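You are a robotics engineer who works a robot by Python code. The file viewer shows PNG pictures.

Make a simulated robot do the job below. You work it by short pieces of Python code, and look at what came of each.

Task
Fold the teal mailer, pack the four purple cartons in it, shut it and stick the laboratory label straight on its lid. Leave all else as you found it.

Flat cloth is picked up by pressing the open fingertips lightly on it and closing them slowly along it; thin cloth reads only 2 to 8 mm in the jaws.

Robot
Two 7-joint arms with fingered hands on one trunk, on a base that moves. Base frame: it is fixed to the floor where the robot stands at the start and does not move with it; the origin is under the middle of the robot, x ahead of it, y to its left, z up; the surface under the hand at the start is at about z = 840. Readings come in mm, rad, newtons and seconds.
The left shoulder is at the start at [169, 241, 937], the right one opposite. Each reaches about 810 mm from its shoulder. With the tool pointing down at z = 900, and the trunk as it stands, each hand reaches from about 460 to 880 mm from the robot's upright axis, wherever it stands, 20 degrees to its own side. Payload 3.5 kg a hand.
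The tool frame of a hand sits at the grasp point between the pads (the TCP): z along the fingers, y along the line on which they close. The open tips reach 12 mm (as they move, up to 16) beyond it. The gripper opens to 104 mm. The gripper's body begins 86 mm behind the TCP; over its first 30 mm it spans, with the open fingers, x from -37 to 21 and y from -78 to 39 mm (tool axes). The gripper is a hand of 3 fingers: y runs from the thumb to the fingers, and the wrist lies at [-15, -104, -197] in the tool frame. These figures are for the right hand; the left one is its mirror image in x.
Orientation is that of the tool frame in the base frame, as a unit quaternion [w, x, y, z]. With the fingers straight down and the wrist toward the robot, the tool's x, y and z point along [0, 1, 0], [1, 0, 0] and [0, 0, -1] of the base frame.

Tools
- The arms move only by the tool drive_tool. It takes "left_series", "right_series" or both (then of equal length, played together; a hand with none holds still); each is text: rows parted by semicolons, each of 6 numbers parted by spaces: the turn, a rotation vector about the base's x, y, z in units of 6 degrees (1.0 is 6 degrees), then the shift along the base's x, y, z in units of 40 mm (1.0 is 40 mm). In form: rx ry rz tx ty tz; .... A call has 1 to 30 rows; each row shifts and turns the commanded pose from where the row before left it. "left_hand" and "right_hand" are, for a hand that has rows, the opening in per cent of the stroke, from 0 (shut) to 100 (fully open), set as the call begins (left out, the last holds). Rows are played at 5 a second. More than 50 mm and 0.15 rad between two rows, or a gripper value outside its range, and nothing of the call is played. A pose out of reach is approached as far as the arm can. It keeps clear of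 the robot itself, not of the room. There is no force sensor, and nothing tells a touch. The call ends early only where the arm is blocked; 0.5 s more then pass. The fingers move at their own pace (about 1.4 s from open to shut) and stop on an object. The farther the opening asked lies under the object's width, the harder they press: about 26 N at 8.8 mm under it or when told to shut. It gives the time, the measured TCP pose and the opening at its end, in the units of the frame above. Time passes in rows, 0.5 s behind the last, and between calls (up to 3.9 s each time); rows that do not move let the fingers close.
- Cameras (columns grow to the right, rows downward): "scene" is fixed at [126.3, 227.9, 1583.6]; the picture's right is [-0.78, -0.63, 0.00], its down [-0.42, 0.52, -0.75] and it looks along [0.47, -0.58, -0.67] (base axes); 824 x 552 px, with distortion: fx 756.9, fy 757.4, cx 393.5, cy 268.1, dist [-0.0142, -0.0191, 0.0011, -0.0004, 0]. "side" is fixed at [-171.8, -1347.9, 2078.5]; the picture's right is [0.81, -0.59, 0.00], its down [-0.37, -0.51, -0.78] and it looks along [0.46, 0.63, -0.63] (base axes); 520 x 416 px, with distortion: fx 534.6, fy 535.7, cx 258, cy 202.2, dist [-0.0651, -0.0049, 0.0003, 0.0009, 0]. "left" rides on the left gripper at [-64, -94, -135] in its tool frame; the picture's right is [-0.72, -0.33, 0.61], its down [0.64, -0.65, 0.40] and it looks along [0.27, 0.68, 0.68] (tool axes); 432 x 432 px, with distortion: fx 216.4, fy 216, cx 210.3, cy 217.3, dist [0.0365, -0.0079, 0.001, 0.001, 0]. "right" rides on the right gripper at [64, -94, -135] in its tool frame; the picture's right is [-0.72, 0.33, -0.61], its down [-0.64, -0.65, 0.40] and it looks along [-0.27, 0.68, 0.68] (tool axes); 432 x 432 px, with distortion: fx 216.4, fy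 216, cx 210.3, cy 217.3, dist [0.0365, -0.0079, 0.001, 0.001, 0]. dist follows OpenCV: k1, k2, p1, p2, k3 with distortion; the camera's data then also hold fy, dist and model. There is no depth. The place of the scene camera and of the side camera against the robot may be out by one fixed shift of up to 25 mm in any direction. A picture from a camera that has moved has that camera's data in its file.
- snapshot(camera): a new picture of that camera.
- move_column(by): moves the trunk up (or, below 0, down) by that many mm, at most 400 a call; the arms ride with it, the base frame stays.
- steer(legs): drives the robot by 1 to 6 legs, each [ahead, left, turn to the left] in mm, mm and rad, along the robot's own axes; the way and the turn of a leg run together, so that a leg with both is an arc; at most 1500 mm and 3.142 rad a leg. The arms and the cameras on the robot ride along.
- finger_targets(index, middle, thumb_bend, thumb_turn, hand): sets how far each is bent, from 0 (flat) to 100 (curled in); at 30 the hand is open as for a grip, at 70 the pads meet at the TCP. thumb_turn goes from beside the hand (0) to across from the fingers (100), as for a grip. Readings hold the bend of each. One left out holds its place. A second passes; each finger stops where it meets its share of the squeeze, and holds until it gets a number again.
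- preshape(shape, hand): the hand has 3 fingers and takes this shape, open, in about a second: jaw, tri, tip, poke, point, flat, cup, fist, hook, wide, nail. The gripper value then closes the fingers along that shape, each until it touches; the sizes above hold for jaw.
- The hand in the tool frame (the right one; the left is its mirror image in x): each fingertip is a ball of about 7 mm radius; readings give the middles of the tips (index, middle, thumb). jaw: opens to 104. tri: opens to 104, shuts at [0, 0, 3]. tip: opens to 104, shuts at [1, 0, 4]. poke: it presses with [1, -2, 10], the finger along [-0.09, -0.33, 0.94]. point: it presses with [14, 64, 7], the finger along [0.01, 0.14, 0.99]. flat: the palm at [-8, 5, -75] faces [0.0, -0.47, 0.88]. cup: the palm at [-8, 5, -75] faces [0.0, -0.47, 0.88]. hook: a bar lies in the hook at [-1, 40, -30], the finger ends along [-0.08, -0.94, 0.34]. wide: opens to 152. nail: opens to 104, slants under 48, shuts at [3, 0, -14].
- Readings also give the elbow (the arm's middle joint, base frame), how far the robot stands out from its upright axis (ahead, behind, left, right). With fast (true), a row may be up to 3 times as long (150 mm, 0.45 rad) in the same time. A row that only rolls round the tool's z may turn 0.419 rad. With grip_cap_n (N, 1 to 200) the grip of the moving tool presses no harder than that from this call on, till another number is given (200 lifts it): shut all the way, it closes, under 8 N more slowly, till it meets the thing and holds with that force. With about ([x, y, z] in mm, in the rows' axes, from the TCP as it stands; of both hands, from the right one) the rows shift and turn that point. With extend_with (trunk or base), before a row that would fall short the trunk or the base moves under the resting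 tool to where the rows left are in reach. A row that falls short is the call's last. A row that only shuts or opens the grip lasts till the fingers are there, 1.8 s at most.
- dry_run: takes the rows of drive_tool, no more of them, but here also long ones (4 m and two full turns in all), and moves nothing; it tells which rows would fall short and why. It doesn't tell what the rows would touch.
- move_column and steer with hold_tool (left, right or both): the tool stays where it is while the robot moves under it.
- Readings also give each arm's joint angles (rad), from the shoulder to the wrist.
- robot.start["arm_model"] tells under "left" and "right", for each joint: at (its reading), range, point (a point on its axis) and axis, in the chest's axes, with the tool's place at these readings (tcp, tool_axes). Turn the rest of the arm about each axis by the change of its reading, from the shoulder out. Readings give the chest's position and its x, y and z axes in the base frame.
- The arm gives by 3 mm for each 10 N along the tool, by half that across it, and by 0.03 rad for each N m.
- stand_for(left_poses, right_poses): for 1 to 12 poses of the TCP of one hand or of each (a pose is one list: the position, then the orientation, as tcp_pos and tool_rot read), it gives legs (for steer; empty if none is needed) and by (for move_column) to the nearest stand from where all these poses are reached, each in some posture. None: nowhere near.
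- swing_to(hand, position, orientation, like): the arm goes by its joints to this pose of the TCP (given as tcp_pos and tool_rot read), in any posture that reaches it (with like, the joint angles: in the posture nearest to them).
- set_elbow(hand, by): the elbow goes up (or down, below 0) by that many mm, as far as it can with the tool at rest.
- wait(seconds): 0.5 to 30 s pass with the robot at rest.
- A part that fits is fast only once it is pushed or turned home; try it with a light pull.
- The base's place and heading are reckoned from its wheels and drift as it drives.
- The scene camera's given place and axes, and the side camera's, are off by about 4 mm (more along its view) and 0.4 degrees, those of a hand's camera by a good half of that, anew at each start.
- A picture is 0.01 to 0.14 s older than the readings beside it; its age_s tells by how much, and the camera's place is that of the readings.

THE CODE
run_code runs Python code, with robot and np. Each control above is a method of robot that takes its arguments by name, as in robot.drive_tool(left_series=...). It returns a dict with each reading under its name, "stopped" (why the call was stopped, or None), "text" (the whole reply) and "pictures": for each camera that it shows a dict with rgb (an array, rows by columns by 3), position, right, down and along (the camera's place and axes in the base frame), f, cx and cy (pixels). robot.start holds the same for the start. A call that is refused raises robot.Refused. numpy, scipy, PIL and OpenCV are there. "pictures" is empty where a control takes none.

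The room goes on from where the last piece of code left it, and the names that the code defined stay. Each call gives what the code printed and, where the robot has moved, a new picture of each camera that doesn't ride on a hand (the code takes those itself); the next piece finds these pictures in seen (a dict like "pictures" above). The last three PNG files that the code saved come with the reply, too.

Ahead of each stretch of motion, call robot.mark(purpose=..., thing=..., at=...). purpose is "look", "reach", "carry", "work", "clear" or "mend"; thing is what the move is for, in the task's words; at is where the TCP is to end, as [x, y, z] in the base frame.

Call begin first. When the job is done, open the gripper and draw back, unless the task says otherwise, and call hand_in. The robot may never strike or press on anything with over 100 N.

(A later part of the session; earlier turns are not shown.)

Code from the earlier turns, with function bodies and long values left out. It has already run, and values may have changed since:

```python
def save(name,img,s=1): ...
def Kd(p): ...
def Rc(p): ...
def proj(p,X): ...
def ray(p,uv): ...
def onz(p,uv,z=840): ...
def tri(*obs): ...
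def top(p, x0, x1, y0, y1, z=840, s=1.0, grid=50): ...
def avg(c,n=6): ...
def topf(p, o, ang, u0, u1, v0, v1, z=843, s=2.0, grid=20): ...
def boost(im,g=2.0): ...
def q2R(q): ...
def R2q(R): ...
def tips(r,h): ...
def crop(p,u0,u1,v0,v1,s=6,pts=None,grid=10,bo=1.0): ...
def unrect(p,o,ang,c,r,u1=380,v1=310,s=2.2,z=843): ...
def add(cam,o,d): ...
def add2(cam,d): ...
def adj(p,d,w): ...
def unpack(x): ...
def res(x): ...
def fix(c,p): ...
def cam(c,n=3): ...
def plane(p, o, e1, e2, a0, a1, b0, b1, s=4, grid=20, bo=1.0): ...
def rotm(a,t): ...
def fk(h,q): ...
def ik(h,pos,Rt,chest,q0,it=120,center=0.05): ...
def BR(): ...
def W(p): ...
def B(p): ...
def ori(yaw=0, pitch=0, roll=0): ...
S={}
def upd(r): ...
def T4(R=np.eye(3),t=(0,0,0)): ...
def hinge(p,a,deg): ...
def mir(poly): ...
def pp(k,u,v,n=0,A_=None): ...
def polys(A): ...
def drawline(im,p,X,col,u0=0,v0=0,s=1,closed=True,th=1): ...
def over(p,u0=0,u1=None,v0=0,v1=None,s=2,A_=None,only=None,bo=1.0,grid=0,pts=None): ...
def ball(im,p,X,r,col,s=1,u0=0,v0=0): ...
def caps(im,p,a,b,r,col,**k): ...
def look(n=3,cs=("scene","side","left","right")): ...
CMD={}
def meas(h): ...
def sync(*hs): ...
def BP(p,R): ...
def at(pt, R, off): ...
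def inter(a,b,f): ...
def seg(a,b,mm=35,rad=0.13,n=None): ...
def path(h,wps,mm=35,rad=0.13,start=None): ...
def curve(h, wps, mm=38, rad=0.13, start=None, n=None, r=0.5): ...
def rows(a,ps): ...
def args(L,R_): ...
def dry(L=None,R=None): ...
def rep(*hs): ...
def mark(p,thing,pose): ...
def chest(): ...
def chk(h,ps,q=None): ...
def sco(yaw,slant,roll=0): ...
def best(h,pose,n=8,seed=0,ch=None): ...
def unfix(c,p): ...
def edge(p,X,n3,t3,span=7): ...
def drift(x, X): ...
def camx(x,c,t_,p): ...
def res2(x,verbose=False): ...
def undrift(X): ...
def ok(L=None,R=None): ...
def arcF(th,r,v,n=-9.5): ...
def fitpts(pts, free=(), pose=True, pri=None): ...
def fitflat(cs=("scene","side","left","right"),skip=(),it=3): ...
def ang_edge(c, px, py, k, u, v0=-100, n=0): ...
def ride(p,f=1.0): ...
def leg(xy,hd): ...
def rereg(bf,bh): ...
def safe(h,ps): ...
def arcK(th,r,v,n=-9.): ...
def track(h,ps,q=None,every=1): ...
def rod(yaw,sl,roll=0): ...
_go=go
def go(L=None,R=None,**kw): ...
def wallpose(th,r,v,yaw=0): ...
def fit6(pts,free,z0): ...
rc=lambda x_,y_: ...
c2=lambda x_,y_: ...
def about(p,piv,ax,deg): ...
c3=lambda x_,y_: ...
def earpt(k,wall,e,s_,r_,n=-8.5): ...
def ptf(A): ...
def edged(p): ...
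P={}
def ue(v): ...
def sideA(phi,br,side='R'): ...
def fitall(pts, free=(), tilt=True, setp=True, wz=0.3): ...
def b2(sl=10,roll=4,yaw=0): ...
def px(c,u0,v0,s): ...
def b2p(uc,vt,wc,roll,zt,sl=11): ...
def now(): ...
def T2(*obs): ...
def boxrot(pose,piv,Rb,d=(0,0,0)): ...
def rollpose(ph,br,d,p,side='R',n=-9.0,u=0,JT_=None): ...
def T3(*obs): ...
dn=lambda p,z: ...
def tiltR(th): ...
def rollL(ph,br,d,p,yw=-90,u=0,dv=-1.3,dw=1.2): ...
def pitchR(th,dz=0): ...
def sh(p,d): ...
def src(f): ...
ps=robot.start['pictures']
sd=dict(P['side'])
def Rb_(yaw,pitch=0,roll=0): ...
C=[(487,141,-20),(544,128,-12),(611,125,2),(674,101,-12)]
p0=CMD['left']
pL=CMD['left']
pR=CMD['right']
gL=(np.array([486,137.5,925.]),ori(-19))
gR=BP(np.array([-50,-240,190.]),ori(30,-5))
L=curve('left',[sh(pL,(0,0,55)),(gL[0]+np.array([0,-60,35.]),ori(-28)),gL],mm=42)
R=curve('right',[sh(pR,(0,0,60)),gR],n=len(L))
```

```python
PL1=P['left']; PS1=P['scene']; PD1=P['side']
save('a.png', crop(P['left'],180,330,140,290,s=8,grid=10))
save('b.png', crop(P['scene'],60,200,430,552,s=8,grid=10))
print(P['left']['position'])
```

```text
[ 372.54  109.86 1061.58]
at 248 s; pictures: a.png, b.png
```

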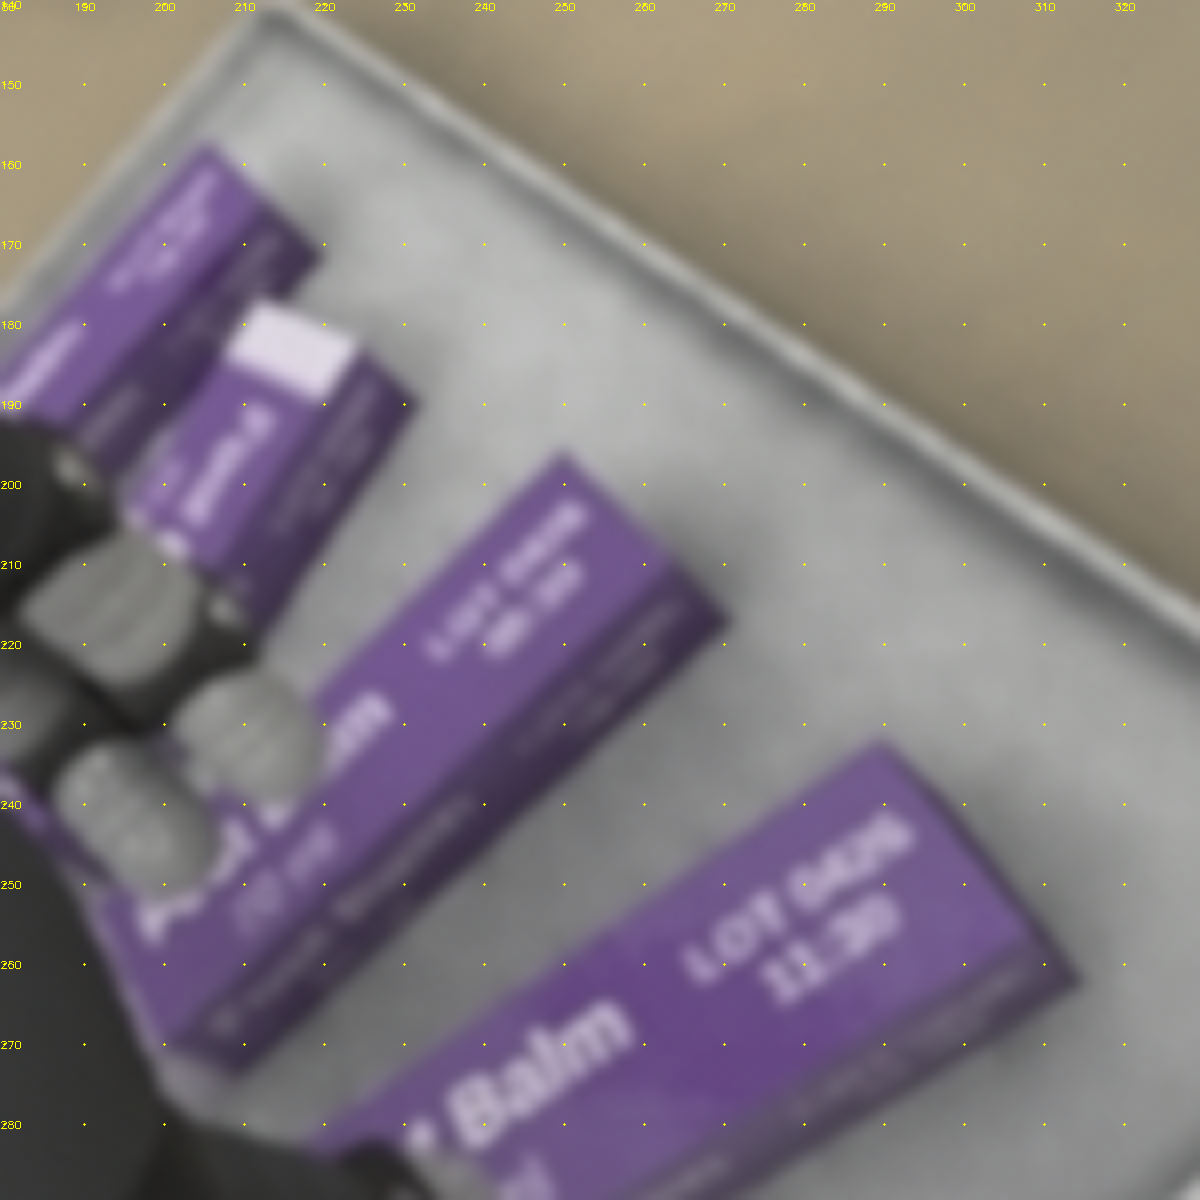

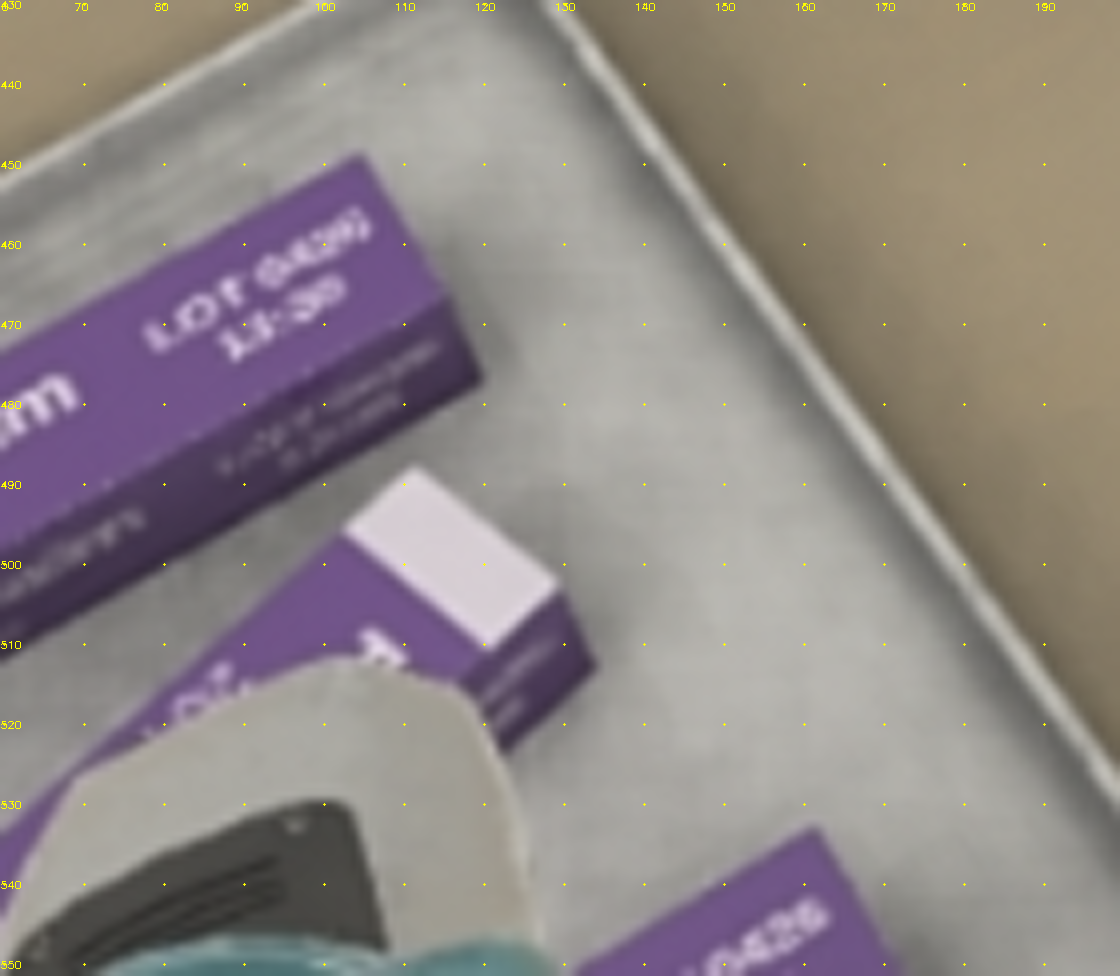

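```python
f1=lambda x,y:(180+x/8-.5,140+y/8-.5); f2=lambda x,y:(60+x/8-.5,430+y/8-.5)
for nm,a_,b_ in [('1 far top',(207,140),(360,150)),('1 near top',(268,203),(449,297)),('1 near bot',(326,257),(485,381)),('2 far top',(259,297),(415,465)),('2 near top',(360,343),(560,584)),('2 near bot',(420,402),(599,666)),('3 far top',(563,447),(818,824))]:
    X,e=tri((P['left'],f1(*a_)),(P['scene'],f2(*b_))); print(nm,X.round(1),np.round(e,1))
for z in (866,868,870):
    print(z,[onz(P['left'],f1(*a_),z).round(1)[:2] for a_ in [(880,737),(1032,925),(310,1137),(563,447),(665,565)]])
```

```text
1 far top [673.3  43.2 869.5] [1. 1.]
1 near top [644.4  50.  869. ] [1.2 1.2]
1 near bot [642.3  50.6 851.8] [1. 1.]
2 far top [622.7  68.9 874.2] [0.4 0.4]
2 near top [594.4  67.8 872.8] [0.7 0.7]
2 near bot [591.6  68.7 856.5] [0.9 0.9]
3 far top [537.3  70.1 879.8] [0.7 0.7]
866 [array([480.3,  82.8]), array([453. ,  92.8]), array([514.3, 169.2]), array([549.6,  67.8]), array([521.4,  76.5])]
868 [array([479.2,  83.1]), array([452.2,  93. ]), array([512.9, 168.5]), array([547.8,  68.3]), array([519.9,  76.8])]
870 [array([478.1,  83.4]), array([451.3,  93.1]), array([511.4, 167.9]), array([546. ,  68.7]), array([518.4,  77.1])]
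at 248 s; pictures: none, as the robot has not moved
```

```python
C=[(486,142,-21),(546.5,128,-13),(612,125,2),(674.5,102,-12)]
def cpose(i,z=859.): 
    x,y,yw=C[i]; R_=ori(yw); return (np.array([x,y,z])-R_@np.array([2.,0,0]),R_)
g=cpose(0)
mark('reach','purple carton 1',g)
go(path('left',[g],mm=24))
go([g],lh=0,grip_cap_n=8)
look(2,('left','side'))
save('a.png', crop(P['left'],100,400,120,420,s=4,grid=20))
```

```text
t 248.9 ["left joints allow a turn about the tool's z of: [0.0, 0.0]"]
left tcp(box) [-185.04  482.95   16.7 ] err [-1.89  3.5  -2.3 ] rot [ 0.04 -0.16 -0.19] open 41.6 wide bend [53.0, 53.0, 55.0, 100.0] 
   tips(box) [[-155.8, 477.9, 12.5], [-157.3, 495.9, 12.8], [-214.6, 482.8, 13.4]] tips(tool) [[-6.6, 28.9, 4.3], [11.4, 28.4, 4.0], [1.4, -29.5, 3.2]] 
   q [0.901, 2.101, -1.21, 2.15, 1.447, -0.344, 0.351] elbow [-525.01  486.39  363.5 ]
t 249.6 ["left joints allow a turn about the tool's z of: [0.0, 0.0]"]
left tcp(box) [-185.52  483.29   17.  ] err [-2.37  3.83 -2.  ] rot [ 0.   0.  -0.1] open 27.0 wide bend [59.0, 59.0, 59.0, 100.0] 
   tips(box) [[-164.1, 477.6, 13.2], [-165.3, 494.6, 13.2], [-209.2, 482.2, 13.2]] tips(tool) [[-6.9, 21.1, 3.8], [10.2, 20.8, 3.8], [0.2, -23.7, 3.8]] 
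   q [0.901, 2.103, -1.208, 2.15, 1.45, -0.347, 0.347] elbow [-528.05  486.55  367.9 ]
at 250 s; pictures: scene, side, a.png
```

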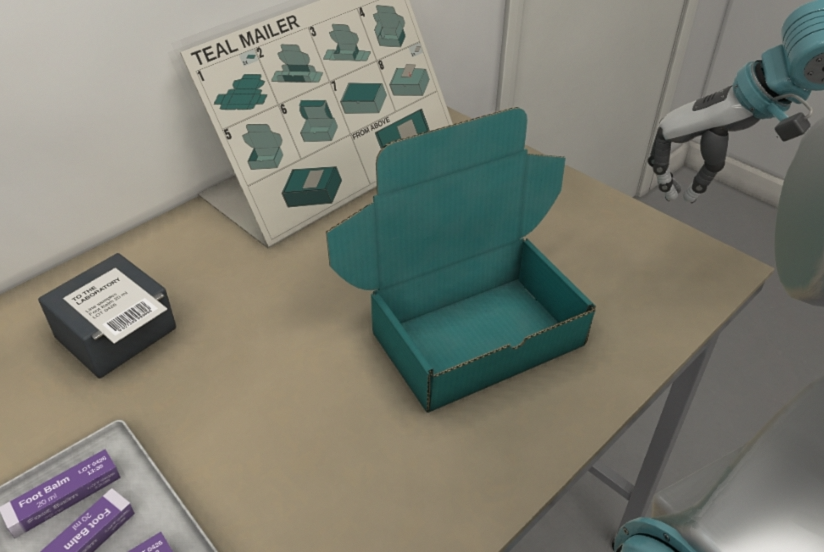

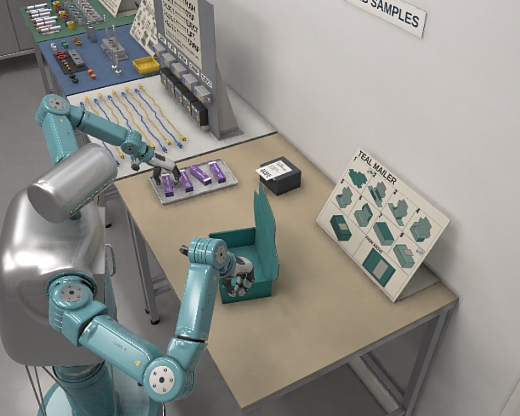

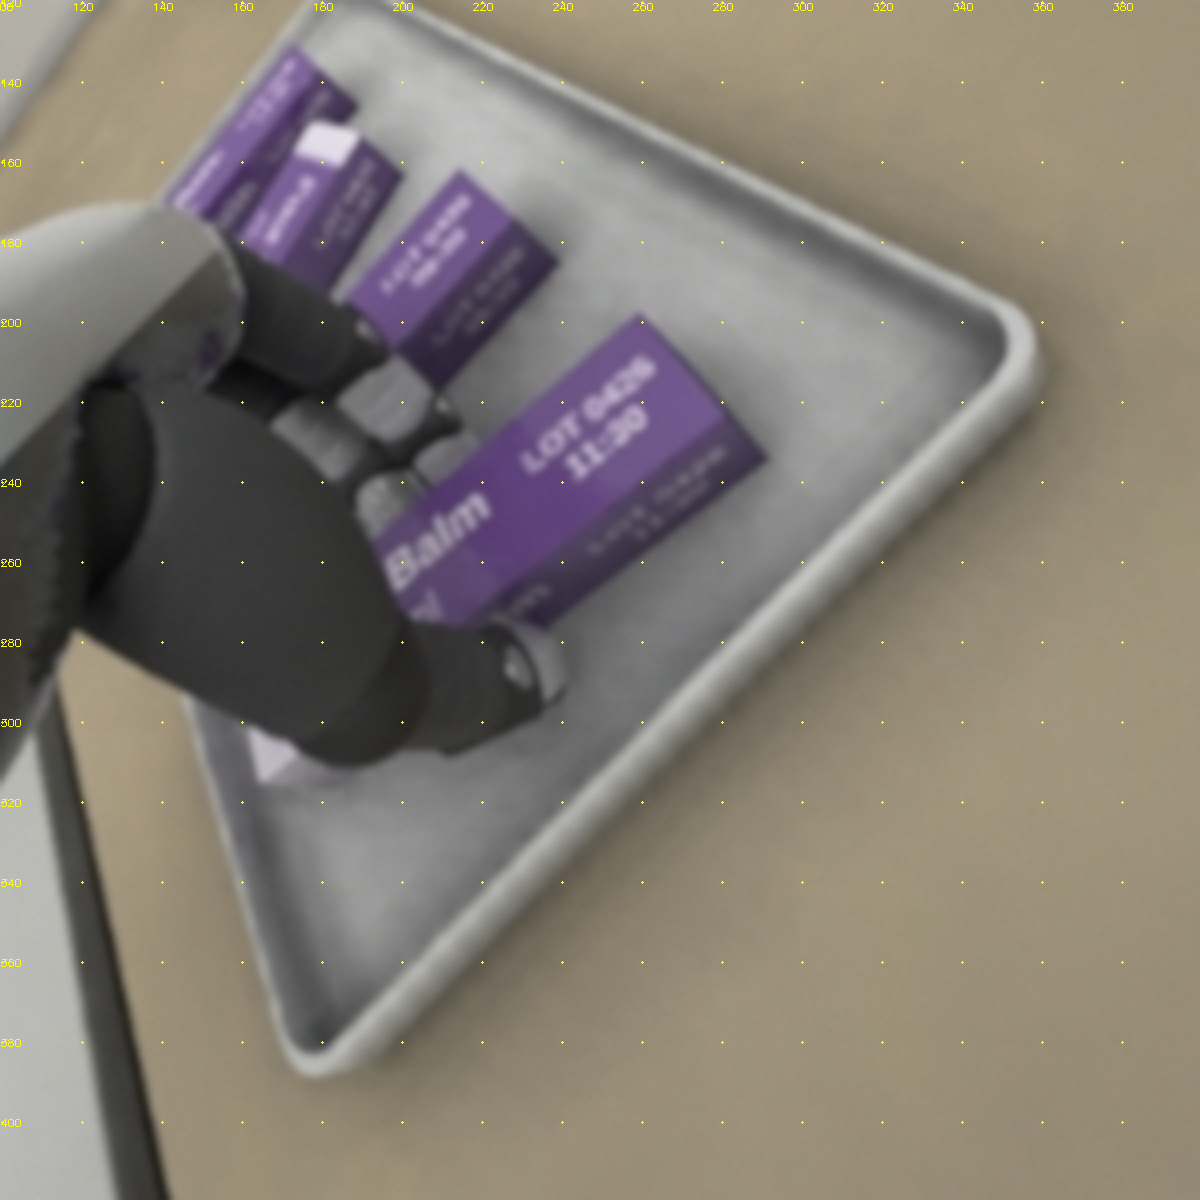

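```python
PL2=P['left']; f3=lambda x,y:(100+x/4-.5,120+y/4-.5)
for nm,a_,b_ in [('1 far top',(207,140),(295,43)),('1 near bot',(326,257),(360,106)),('2 far top',(259,297),(312,121)),('2 near top',(360,343),(362,132)),('2 near bot',(420,402),(405,176)),('3 far top',(563,447),(461,168)),('3 near top',(665,565),(513,217)),('3 near bot',(733,622),(560,262)),('4 far top',(880,737),(639,312)),('4 near top',(1032,925),(735,420)),('4 near bot',(1083,982),(770,459))]:
    X,e=tri((PL1,f1(*a_)),(PL2,f3(*b_))); print(nm,X.round(1),np.round(e,1))
pm,Rm=meas('left')
for z in (862,864,866):
    print(z,[(Rm.T@(onz(PL2,f3(*a_),z)-pm)).round(1) for a_ in [(639,312),(735,420),(262,783)]])
save('a.png', over(PS1,300,640,80,440,s=3))
```

```text
1 far top [677.5  43.1 866.6] [0.2 0.2]
1 near bot [646.8  50.8 848.2] [0.2 0.2]
2 far top [632.2  68.2 867.1] [0.5 0.5]
2 near top [599.   67.7 868.8] [0.1 0.1]
2 near bot [603.   67.9 845.6] [0.4 0.4]
3 far top [545.9  69.3 870.4] [0.5 0.5]
3 near top [515.7  77.8 873.6] [0.1 0.1]
3 near bot [514.7  77.6 854.9] [0.5 0.5]
4 far top [485.5  82.  857. ] [0.4 0.4]
4 near top [463.   90.8 841.9] [0.2 0.2]
4 near bot [459.2  92.6 829. ] [0.2 0.2]
862 [array([-58.1,  19. ,  -5. ]), array([-58.8, -13.3,  -5. ]), array([ 62. , -11.3,  -5. ])]
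864 [array([-58.2,  17.3,  -7. ]), array([-58.9, -14.5,  -7. ]), array([ 60.1, -12.6,  -7. ])]
866 [array([-58.3,  15.6,  -9. ]), array([-59.1, -15.7,  -9. ]), array([ 58.2, -13.9,  -9. ])]
at 250 s; pictures: a.png
```

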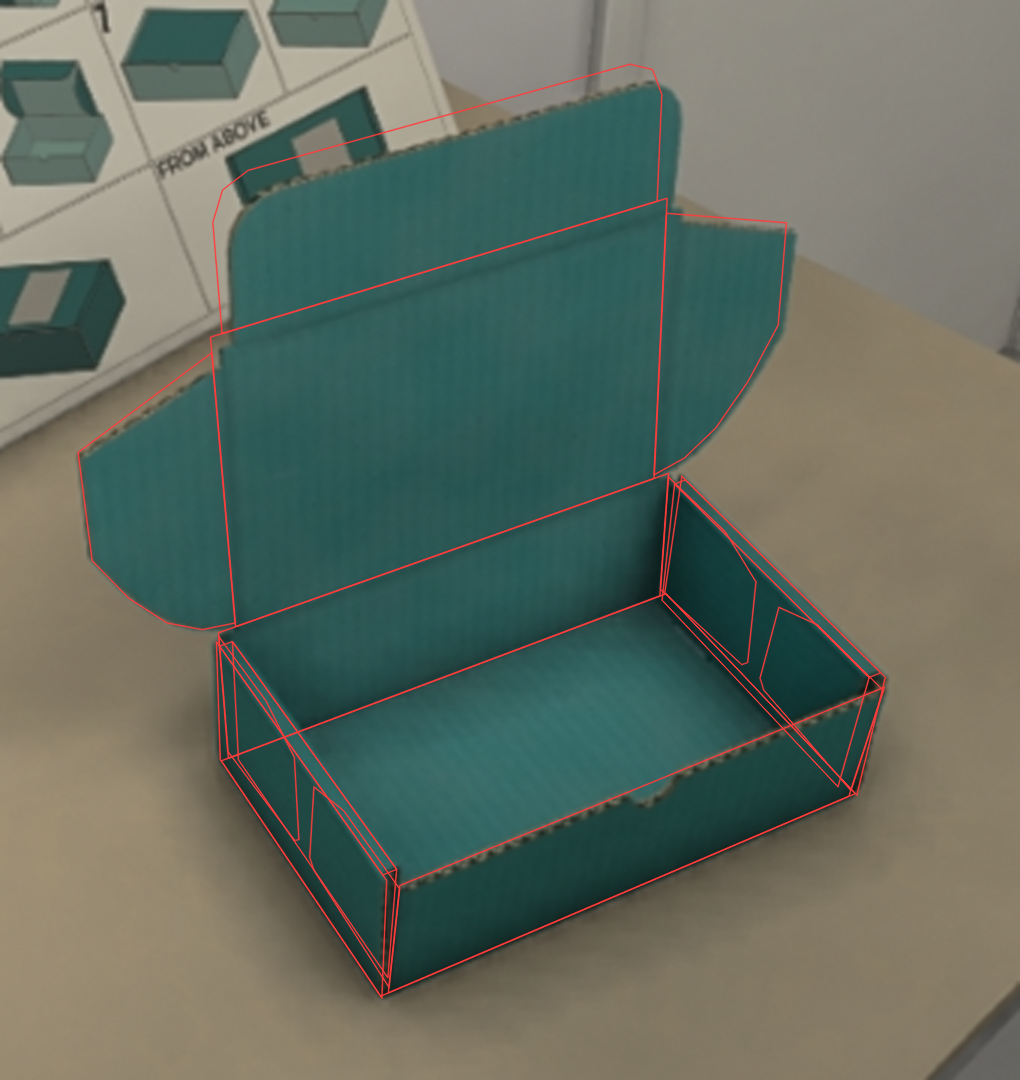

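```python
sync('left')
def carry(v,w,u=2.):
    p=CMD['left']; b=B(p[0])
    tgt=BP(np.array([u,v,w]),ori(-90))
    L=curve('left',[sh(p,(0,0,75)),BP(np.array([-25,190,140.]),ori(-72)),BP(np.array([u,v+8,135.]),ori(-90)),BP(np.array([u,v,75.]),ori(-90))],mm=42)
    d=75-w; n=int(np.ceil(d/18))
    for f in np.sin(np.linspace(0,np.pi/2,n+1)[1:]): L.append(BP(np.array([u,v,75-d*f]),ori(-90)))
    return L
L=carry(-30,16.5)
print(len(L))
for p in L: 
    c=B(p[0]); ax=BR().T@p[1][:,0]; print(c.round(),(c+59*ax).round(),(c-59*ax).round())
mark('carry','purple carton 1',L[-1])
go(L)
look(2)
save('a.png', crop(P['left'],60,400,80,420,s=3,grid=20))
```

```text
21
[-184.  481.   58.] [-187.  540.   58.] [-182.  422.   58.]
[-171.  457.   84.] [-167.  515.   84.] [-175.  398.   84.]
[-155.  428.   95.] [-144.  486.   95.] [-167.  370.   95.]
[-140.  400.  103.] [-121.  456.  103.] [-158.  344.  103.]
[-124.  371.  110.] [-99. 424. 110.] [-150.  318.  110.]
[-109.  343.  115.] [-77. 392. 115.] [-141.  293.  115.]
[-93. 314. 120.] [-55. 359. 120.] [-131.  269.  120.]
[-78. 284. 124.] [-34. 324. 124.] [-121.  244.  124.]
[-62. 251. 128.] [-14. 285. 128.] [-111.  217.  128.]
[-47. 216. 132.] [  5. 243. 132.] [-100.  188.  132.]
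[-33. 177. 135.] [ 22. 198. 135.] [-89. 156. 135.]
[-22. 138. 137.] [ 35. 153. 137.] [-79. 122. 137.]
[-13.  97. 138.] [ 45. 108. 138.] [-71.  87. 138.]
[ -8.  57. 136.] [ 51.  64. 136.] [-67.  50. 136.]
[ -3.  16. 131.] [ 56.  20. 131.] [-62.  13. 131.]
[  1. -20. 114.] [ 60. -20. 114.] [-58. -20. 114.]
[  2. -30.  75.] [ 61. -30.  75.] [-57. -30.  75.]
[  2. -30.  53.] [ 61. -30.  53.] [-57. -30.  53.]
[  2. -30.  34.] [ 61. -30.  34.] [-57. -30.  34.]
[  2. -30.  21.] [ 61. -30.  21.] [-57. -30.  21.]
[  2. -30.  16.] [ 61. -30.  16.] [-57. -30.  16.]
t 254.8 ["left joints allow a turn about the tool's z of: [0.873, -3.142]"]
left tcp(box) [  4.76 -31.29  16.8 ] err [ 2.76 -1.29  0.3 ] rot [ 0.14 -0.09  0.26] open 23.4 wide bend [61.0, 61.0, 60.0, 100.0] 
   tips(box) [[-1.4, -50.1, 12.9], [16.3, -50.2, 13.2], [5.1, -10.4, 13.6]] tips(tool) [[-6.2, 18.8, 3.8], [11.5, 19.0, 3.6], [0.4, -20.9, 3.3]] 
   q [1.344, 0.234, -0.962, 1.328, 1.403, -1.393, -0.681] elbow [-173.64  257.73  142.7 ]
at 255 s; pictures: scene, side, a.png
```

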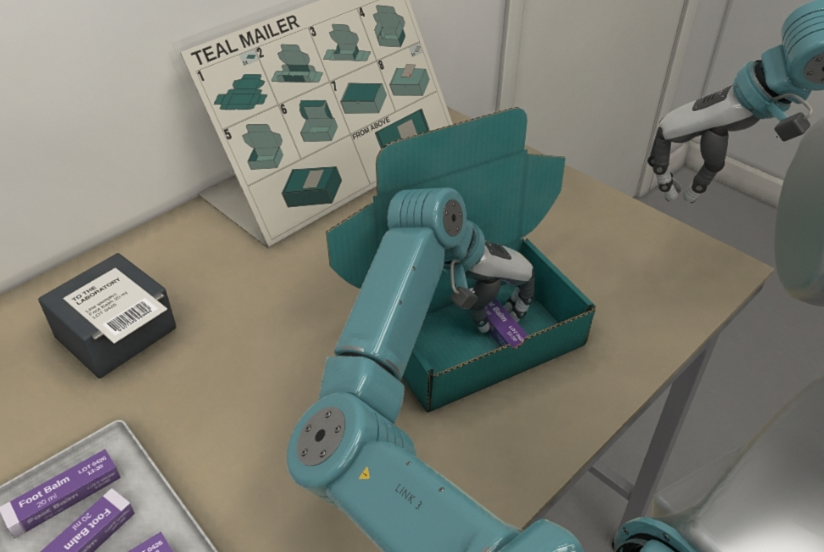

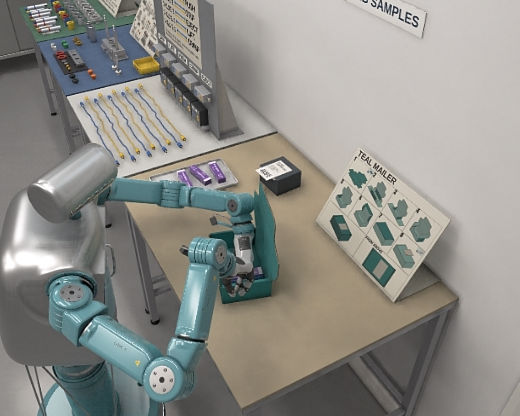

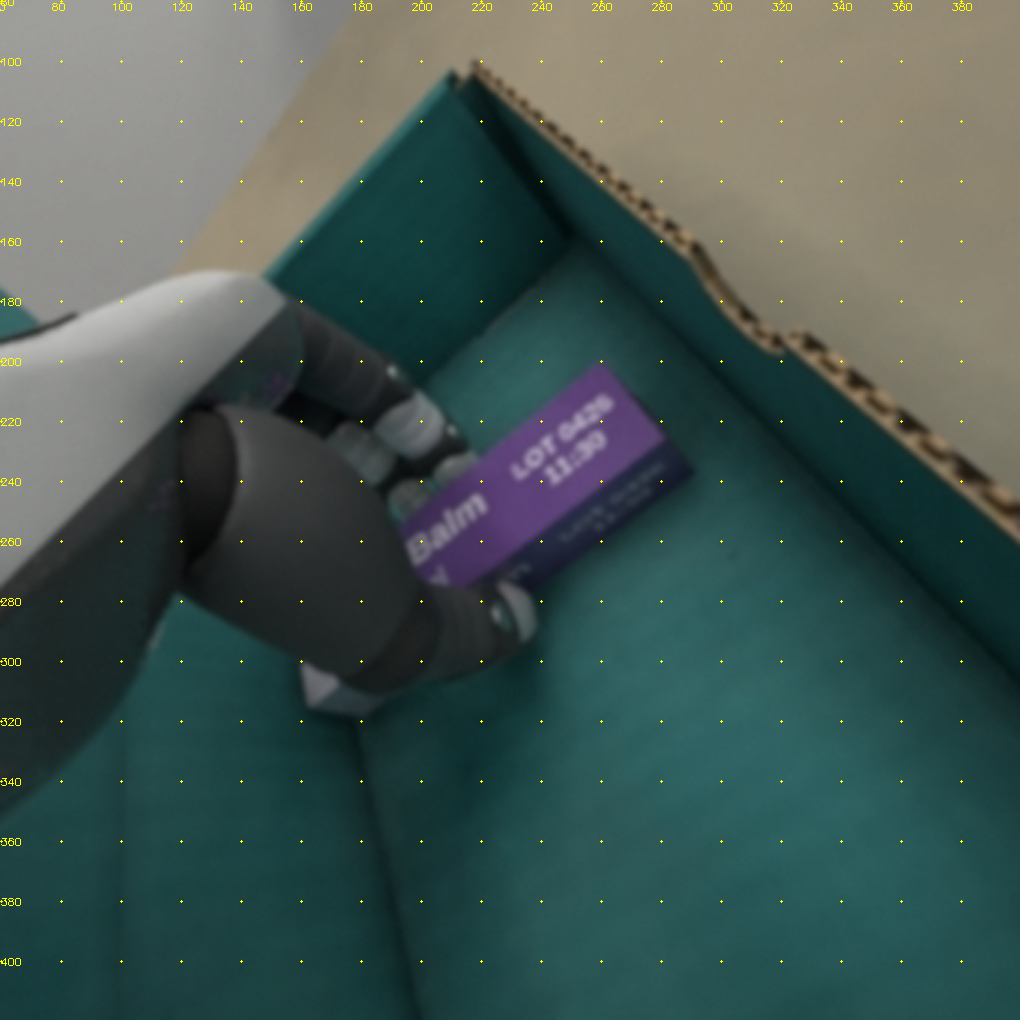

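```python
def fetch(i):
    p=CMD['left']; b=B(p[0]); g=cpose(i,857.5)
    up=lambda q,d:(q[0]+np.array([0,0,d]),q[1])
    L=[p]+curve('left',[BP(np.array([b[0],b[1],150.]),ori(-90)),BP(np.array([-20,190,140.]),ori(-65)),up(g,100),up(g,40)],mm=42)
    L+=[up(g,18),up(g,5),g]
    return L
L=fetch(1); print(len(L))
for p in L: print(B(p[0]).round(),end=' ')
mark('reach','purple carton 2',L[-1])
go(L,lh=28)
look(2)
save('a.png', crop(P['left'],100,400,120,420,s=3,grid=20))
```

```text
23
[  2. -30.  16.] [  2. -30.  56.] [  2. -27.  96.] [ -0.  -7. 130.] [ -4.  30. 143.] [ -8.  70. 145.] [-13. 109. 144.] [-19. 149. 141.] [-27. 188. 139.] [-36. 224. 137.] [-45. 257. 135.] [-54. 288. 133.] [-63. 318. 130.] [-73. 346. 128.] [-82. 374. 126.] [-92. 402. 123.] [-101.  430.  118.] [-111.  458.  112.] [-120.  486.   96.] [-122.  492.   58.] [-122.  492.   36.] [-122.  492.   22.] [-122.  492.   18.] t 261.1 ["left joints allow a turn about the tool's z of: [0.0, -1.571]"]
left tcp(box) [-120.08  489.98   18.3 ] err [ 1.88 -1.62  0.8 ] rot [ 0.1  -0.05  0.34] open 40.7 wide bend [53.0, 53.0, 55.0, 100.0] 
   tips(box) [[-92.2, 489.9, 12.9], [-94.3, 508.1, 12.8], [-148.7, 483.5, 14.9]] tips(tool) [[-5.7, 27.3, 5.4], [12.6, 28.9, 5.6], [-0.6, -29.3, 3.4]] 
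   q [0.845, 1.89, -1.0, 2.023, 1.225, -0.579, 0.689] elbow [-480.47  505.6   326.4 ]
at 261 s; pictures: scene, side, a.png
```

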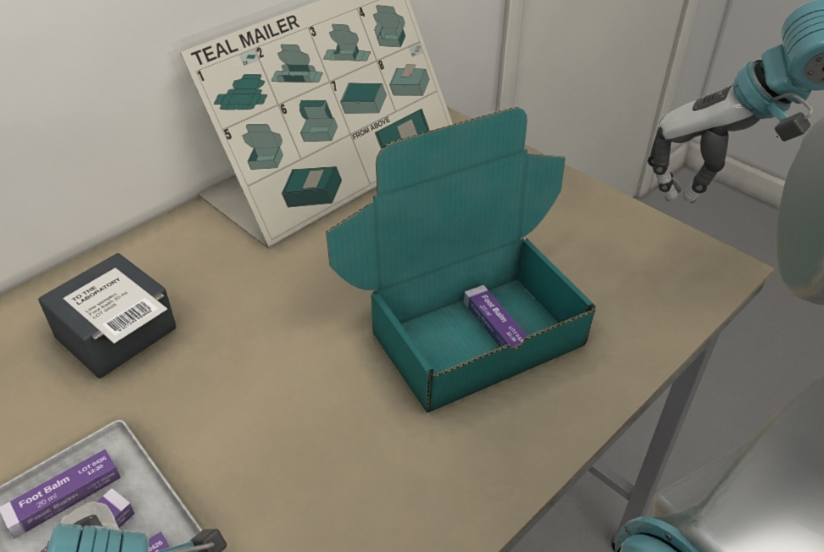

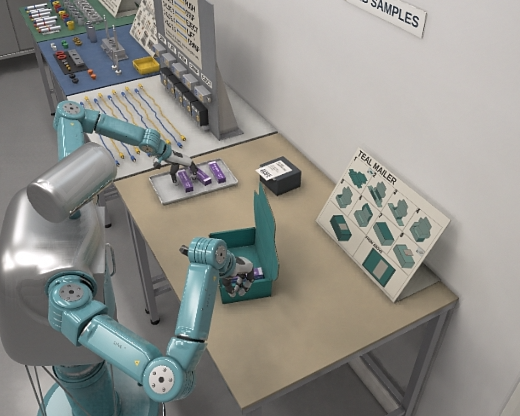

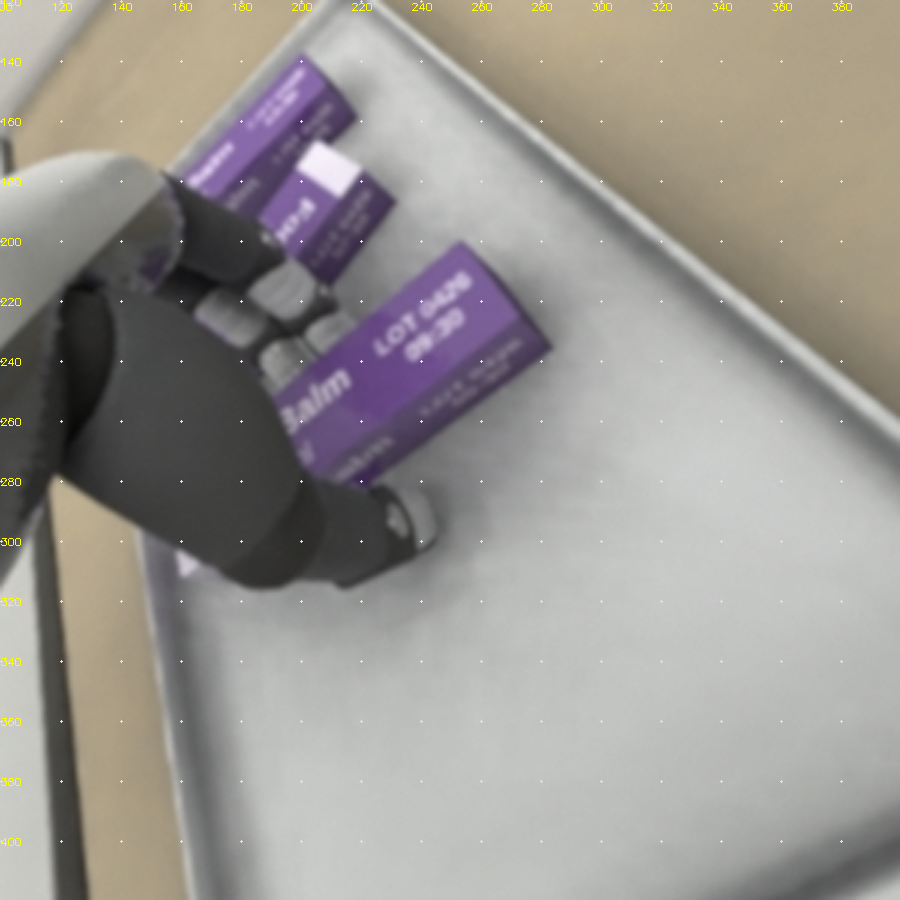

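```python
sync('left')
go([CMD['left']],lh=0,grip_cap_n=8)
assert 20<S['left_opening' if 'left_opening' in S else [k for k in S if 'left' in k and 'open' in k][0]]<33
L=carry(23,17.5,u=3)
mark('carry','purple carton 2',L[-1])
go(L)
look(2)
save('a.png', crop(P['left'],60,400,80,420,s=3,grid=20))
```

```text
t 262.2 ["left joints allow a turn about the tool's z of: [0.0, -1.571]"]
left tcp(box) [-120.08  489.98   18.2 ] err [ 0.   0.  -0.1] rot [-0.05  0.15  0.  ] open 27.0 wide bend [61.0, 60.0, 59.0, 100.0] 
   tips(box) [[-100.4, 488.0, 13.9], [-102.0, 505.0, 14.2], [-140.7, 485.6, 14.7]] tips(tool) [[-5.9, 18.9, 4.3], [11.1, 20.7, 4.0], [-0.1, -21.1, 3.5]] 
   q [0.845, 1.888, -1.0, 2.023, 1.225, -0.579, 0.689] elbow [-480.47  505.6   326.4 ]
t 266.9 ["left joints allow a turn about the tool's z of: [1.222, -3.665]"]
left tcp(box) [ 5.46 23.11 16.7 ] err [ 2.46  0.11 -0.8 ] rot [-0.36  0.04 -0.1 ] open 25.9 wide bend [62.0, 61.0, 59.0, 100.0] 
   tips(box) [[-0.3, 4.2, 13.2], [17.1, 3.4, 13.5], [5.1, 44.9, 13.7]] tips(tool) [[-5.7, 18.9, 3.6], [11.7, 19.7, 3.3], [-0.4, -21.8, 2.9]] 
   q [1.304, 0.372, -0.916, 1.405, 1.466, -1.426, -0.749] elbow [-188.58  301.56  135.9 ]
at 267 s; pictures: scene, side, a.png
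```

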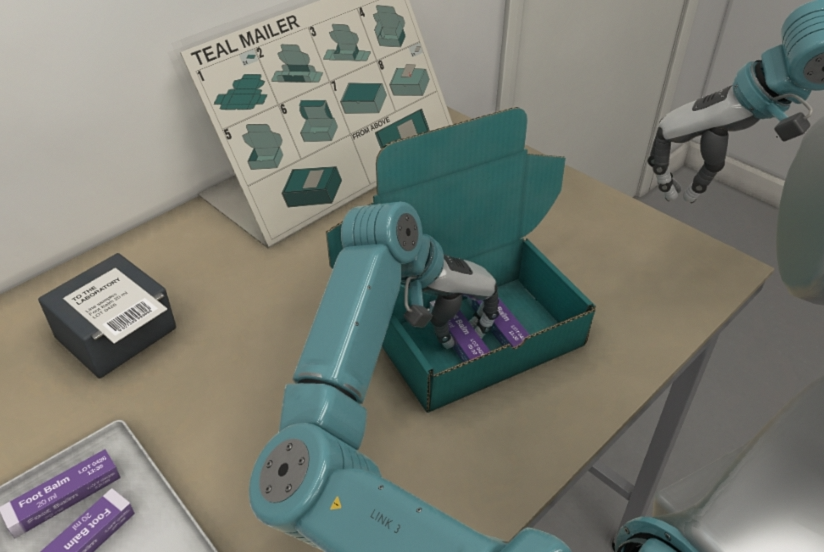

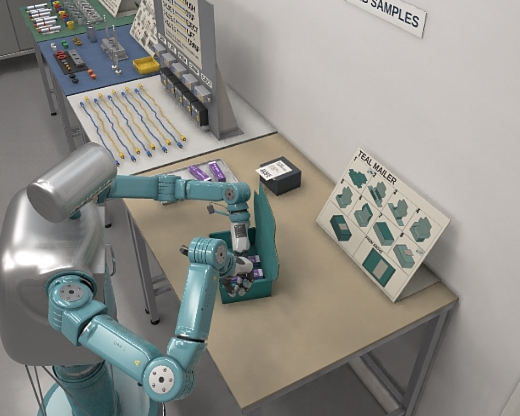

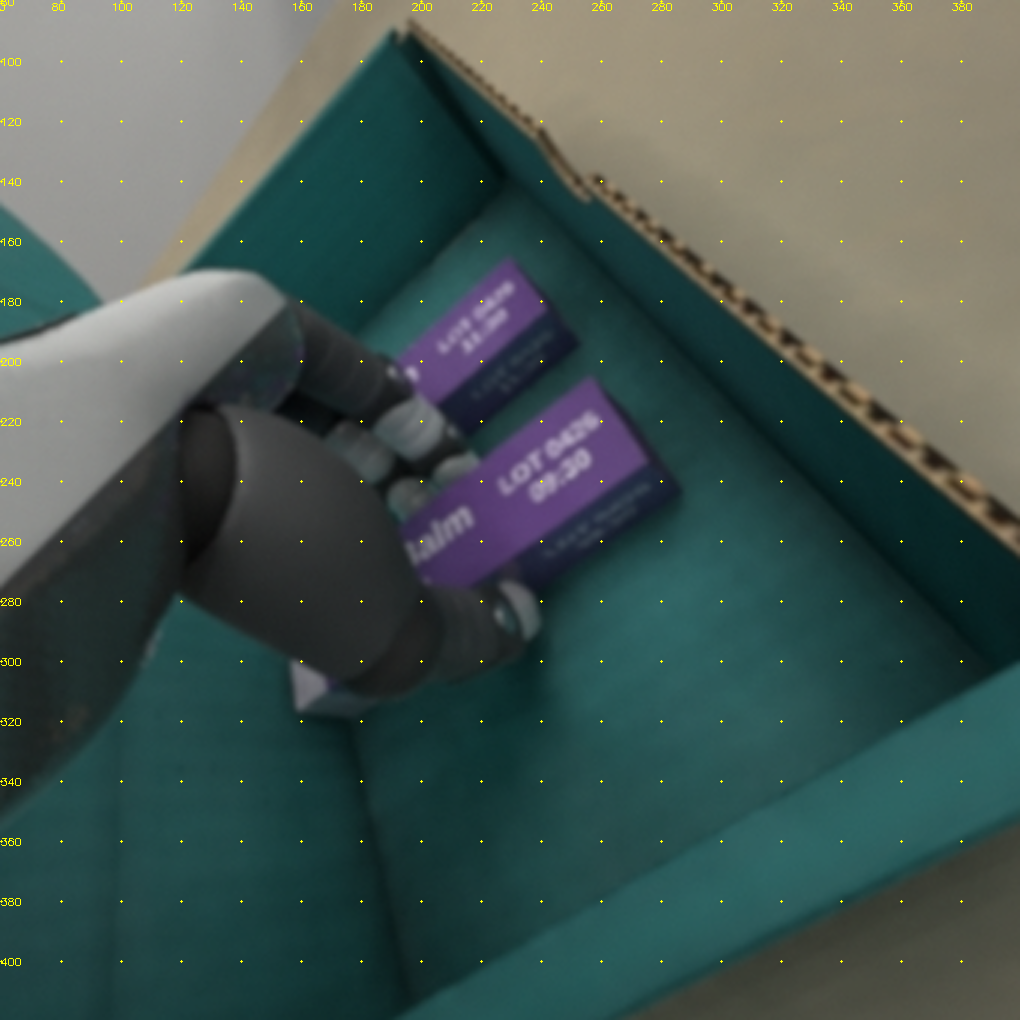

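```python
L=fetch(2); print(len(L))
mark('reach','purple carton 3',L[-1])
go(L,lh=28)
look(2)
save('a.png', crop(P['left'],100,400,120,420,s=3,grid=20))
pm,Rm=meas('left')
save('b.png', plane(P['left'],np.array([pm[0],pm[1],866.]),-Rm[:,0],Rm[:,1],-80,80,-50,70,s=5,grid=10))
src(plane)
```

```text
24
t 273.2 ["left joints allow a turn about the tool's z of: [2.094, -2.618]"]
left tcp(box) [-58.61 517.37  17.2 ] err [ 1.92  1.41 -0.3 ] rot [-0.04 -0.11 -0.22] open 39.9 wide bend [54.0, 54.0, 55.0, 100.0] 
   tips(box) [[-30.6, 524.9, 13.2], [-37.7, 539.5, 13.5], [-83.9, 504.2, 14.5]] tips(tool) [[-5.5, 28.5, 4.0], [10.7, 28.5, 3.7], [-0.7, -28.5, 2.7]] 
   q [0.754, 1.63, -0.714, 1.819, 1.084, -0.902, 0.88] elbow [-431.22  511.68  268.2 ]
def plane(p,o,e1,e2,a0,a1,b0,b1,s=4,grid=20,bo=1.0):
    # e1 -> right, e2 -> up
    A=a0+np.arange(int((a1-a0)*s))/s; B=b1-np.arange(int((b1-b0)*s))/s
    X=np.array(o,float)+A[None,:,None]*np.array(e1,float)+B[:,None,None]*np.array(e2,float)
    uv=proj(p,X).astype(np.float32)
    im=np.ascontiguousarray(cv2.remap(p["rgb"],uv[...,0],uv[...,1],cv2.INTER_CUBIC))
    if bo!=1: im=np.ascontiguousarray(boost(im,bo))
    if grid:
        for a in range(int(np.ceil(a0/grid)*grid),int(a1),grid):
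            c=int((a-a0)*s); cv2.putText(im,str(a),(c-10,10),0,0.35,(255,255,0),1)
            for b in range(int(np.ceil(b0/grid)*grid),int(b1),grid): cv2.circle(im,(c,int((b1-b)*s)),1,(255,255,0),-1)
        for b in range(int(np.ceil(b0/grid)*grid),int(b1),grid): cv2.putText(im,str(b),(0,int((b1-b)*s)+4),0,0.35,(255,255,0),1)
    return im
at 273 s; pictures: scene, side, a.png, b.png
```

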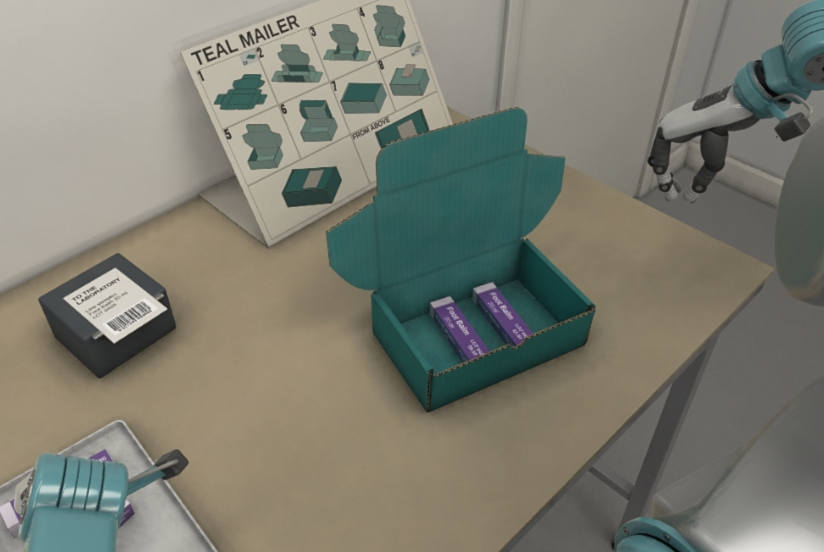

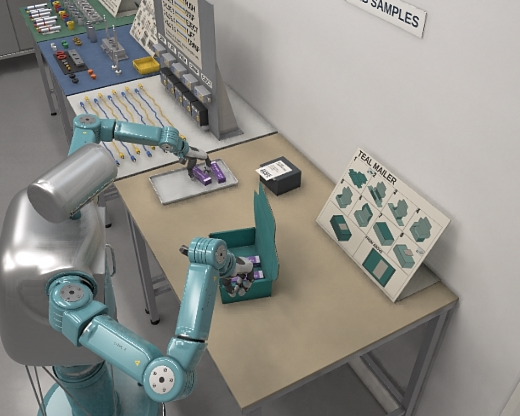

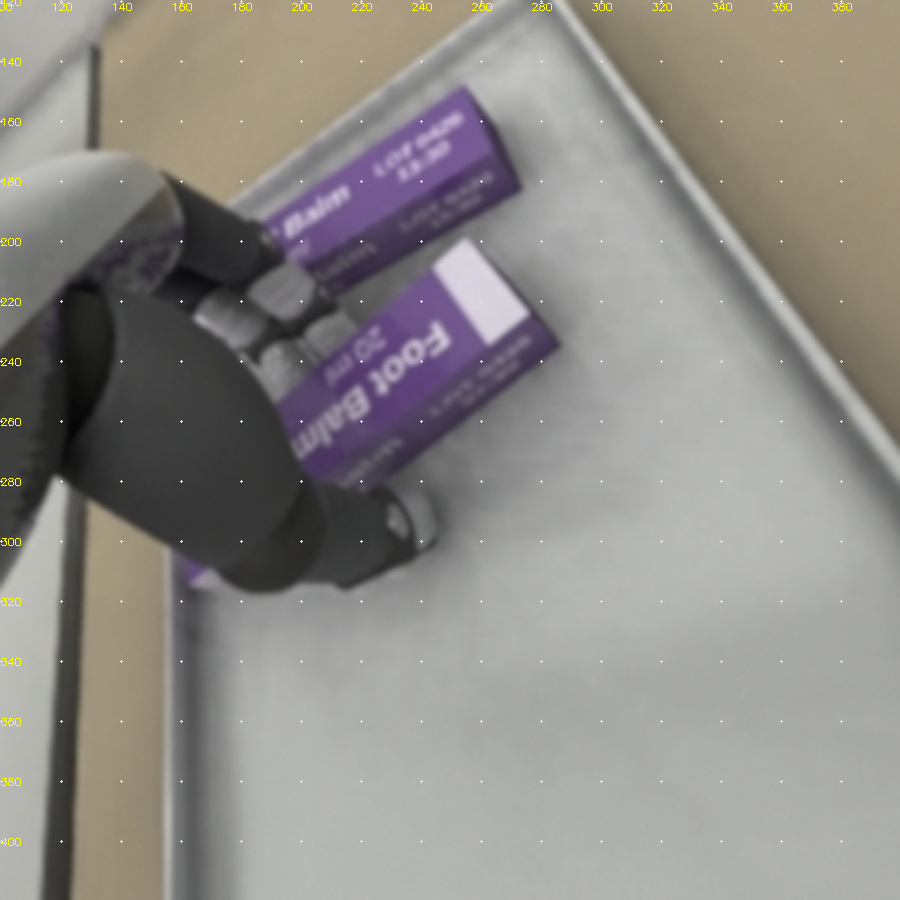

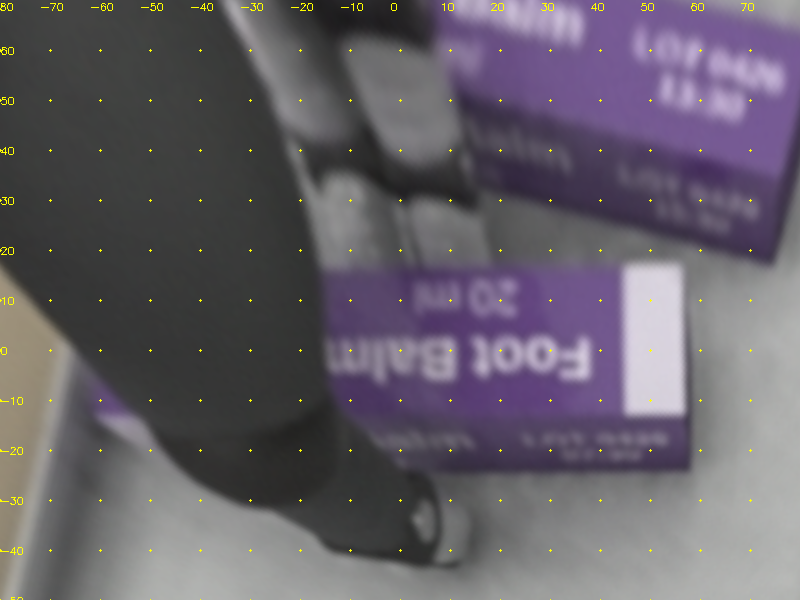

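```python
save('a.png', plane(P['scene'],W([0,0,24.]),BR()@np.array([0,-1.,0]),BR()@np.array([1.,0,0]),-120,120,-80,90,s=5,grid=10))
```

```text
at 273 s; pictures: a.png
```

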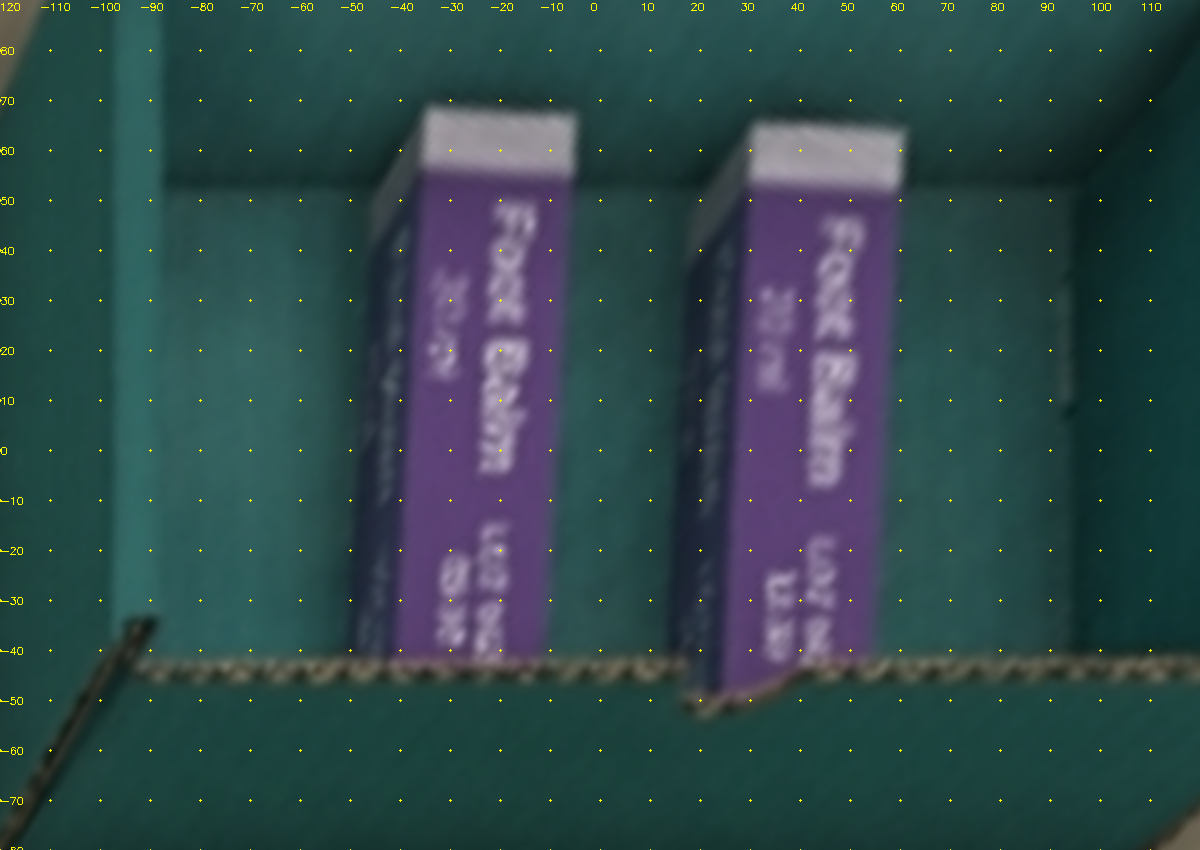

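```python
go([CMD['left']],lh=0,grip_cap_n=8)
assert 20<S['left_opening' if 'left_opening' in S else [k for k in S if 'left' in k and 'open' in k][0]]<33
L=carry(-42,37.5,u=1)
mark('carry','purple carton 3',L[-1])
go(L)
look(2)
save('a.png', crop(P['left'],60,400,80,420,s=3,grid=20))
```

```text
t 274.3 ["left joints allow a turn about the tool's z of: [2.094, -2.618]"]
left tcp(box) [-58.43 517.46  17.2 ] err [ 2.1   1.49 -0.3 ] rot [-0.04 -0.11 -0.22] open 25.8 wide bend [61.0, 60.0, 59.0, 100.0] 
   tips(box) [[-37.7, 520.8, 13.5], [-45.3, 536.0, 12.8], [-78.8, 508.1, 14.1]] tips(tool) [[-6.1, 20.1, 3.7], [10.9, 19.9, 4.4], [0.5, -22.4, 3.1]] 
   q [0.754, 1.628, -0.714, 1.819, 1.084, -0.904, 0.88] elbow [-431.22  511.68  268.2 ]
t 279.8 ["left joints allow a turn about the tool's z of: [0.873, -3.142]"]
left tcp(box) [  2.52 -42.39  38.8 ] err [ 1.52 -0.39  1.3 ] rot [-0.09 -0.14  0.15] open 25.2 wide bend [61.0, 60.0, 60.0, 100.0] 
   tips(box) [[-3.5, -62.5, 35.1], [13.5, -62.3, 34.5], [0.9, -22.1, 35.6]] tips(tool) [[-6.1, 20.1, 3.7], [10.9, 19.9, 4.4], [-1.6, -20.3, 3.2]] 
   q [1.389, 0.22, -0.976, 1.335, 1.426, -1.4, -0.641] elbow [-169.9   256.01  155.2 ]
at 280 s; pictures: scene, side, a.png
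```

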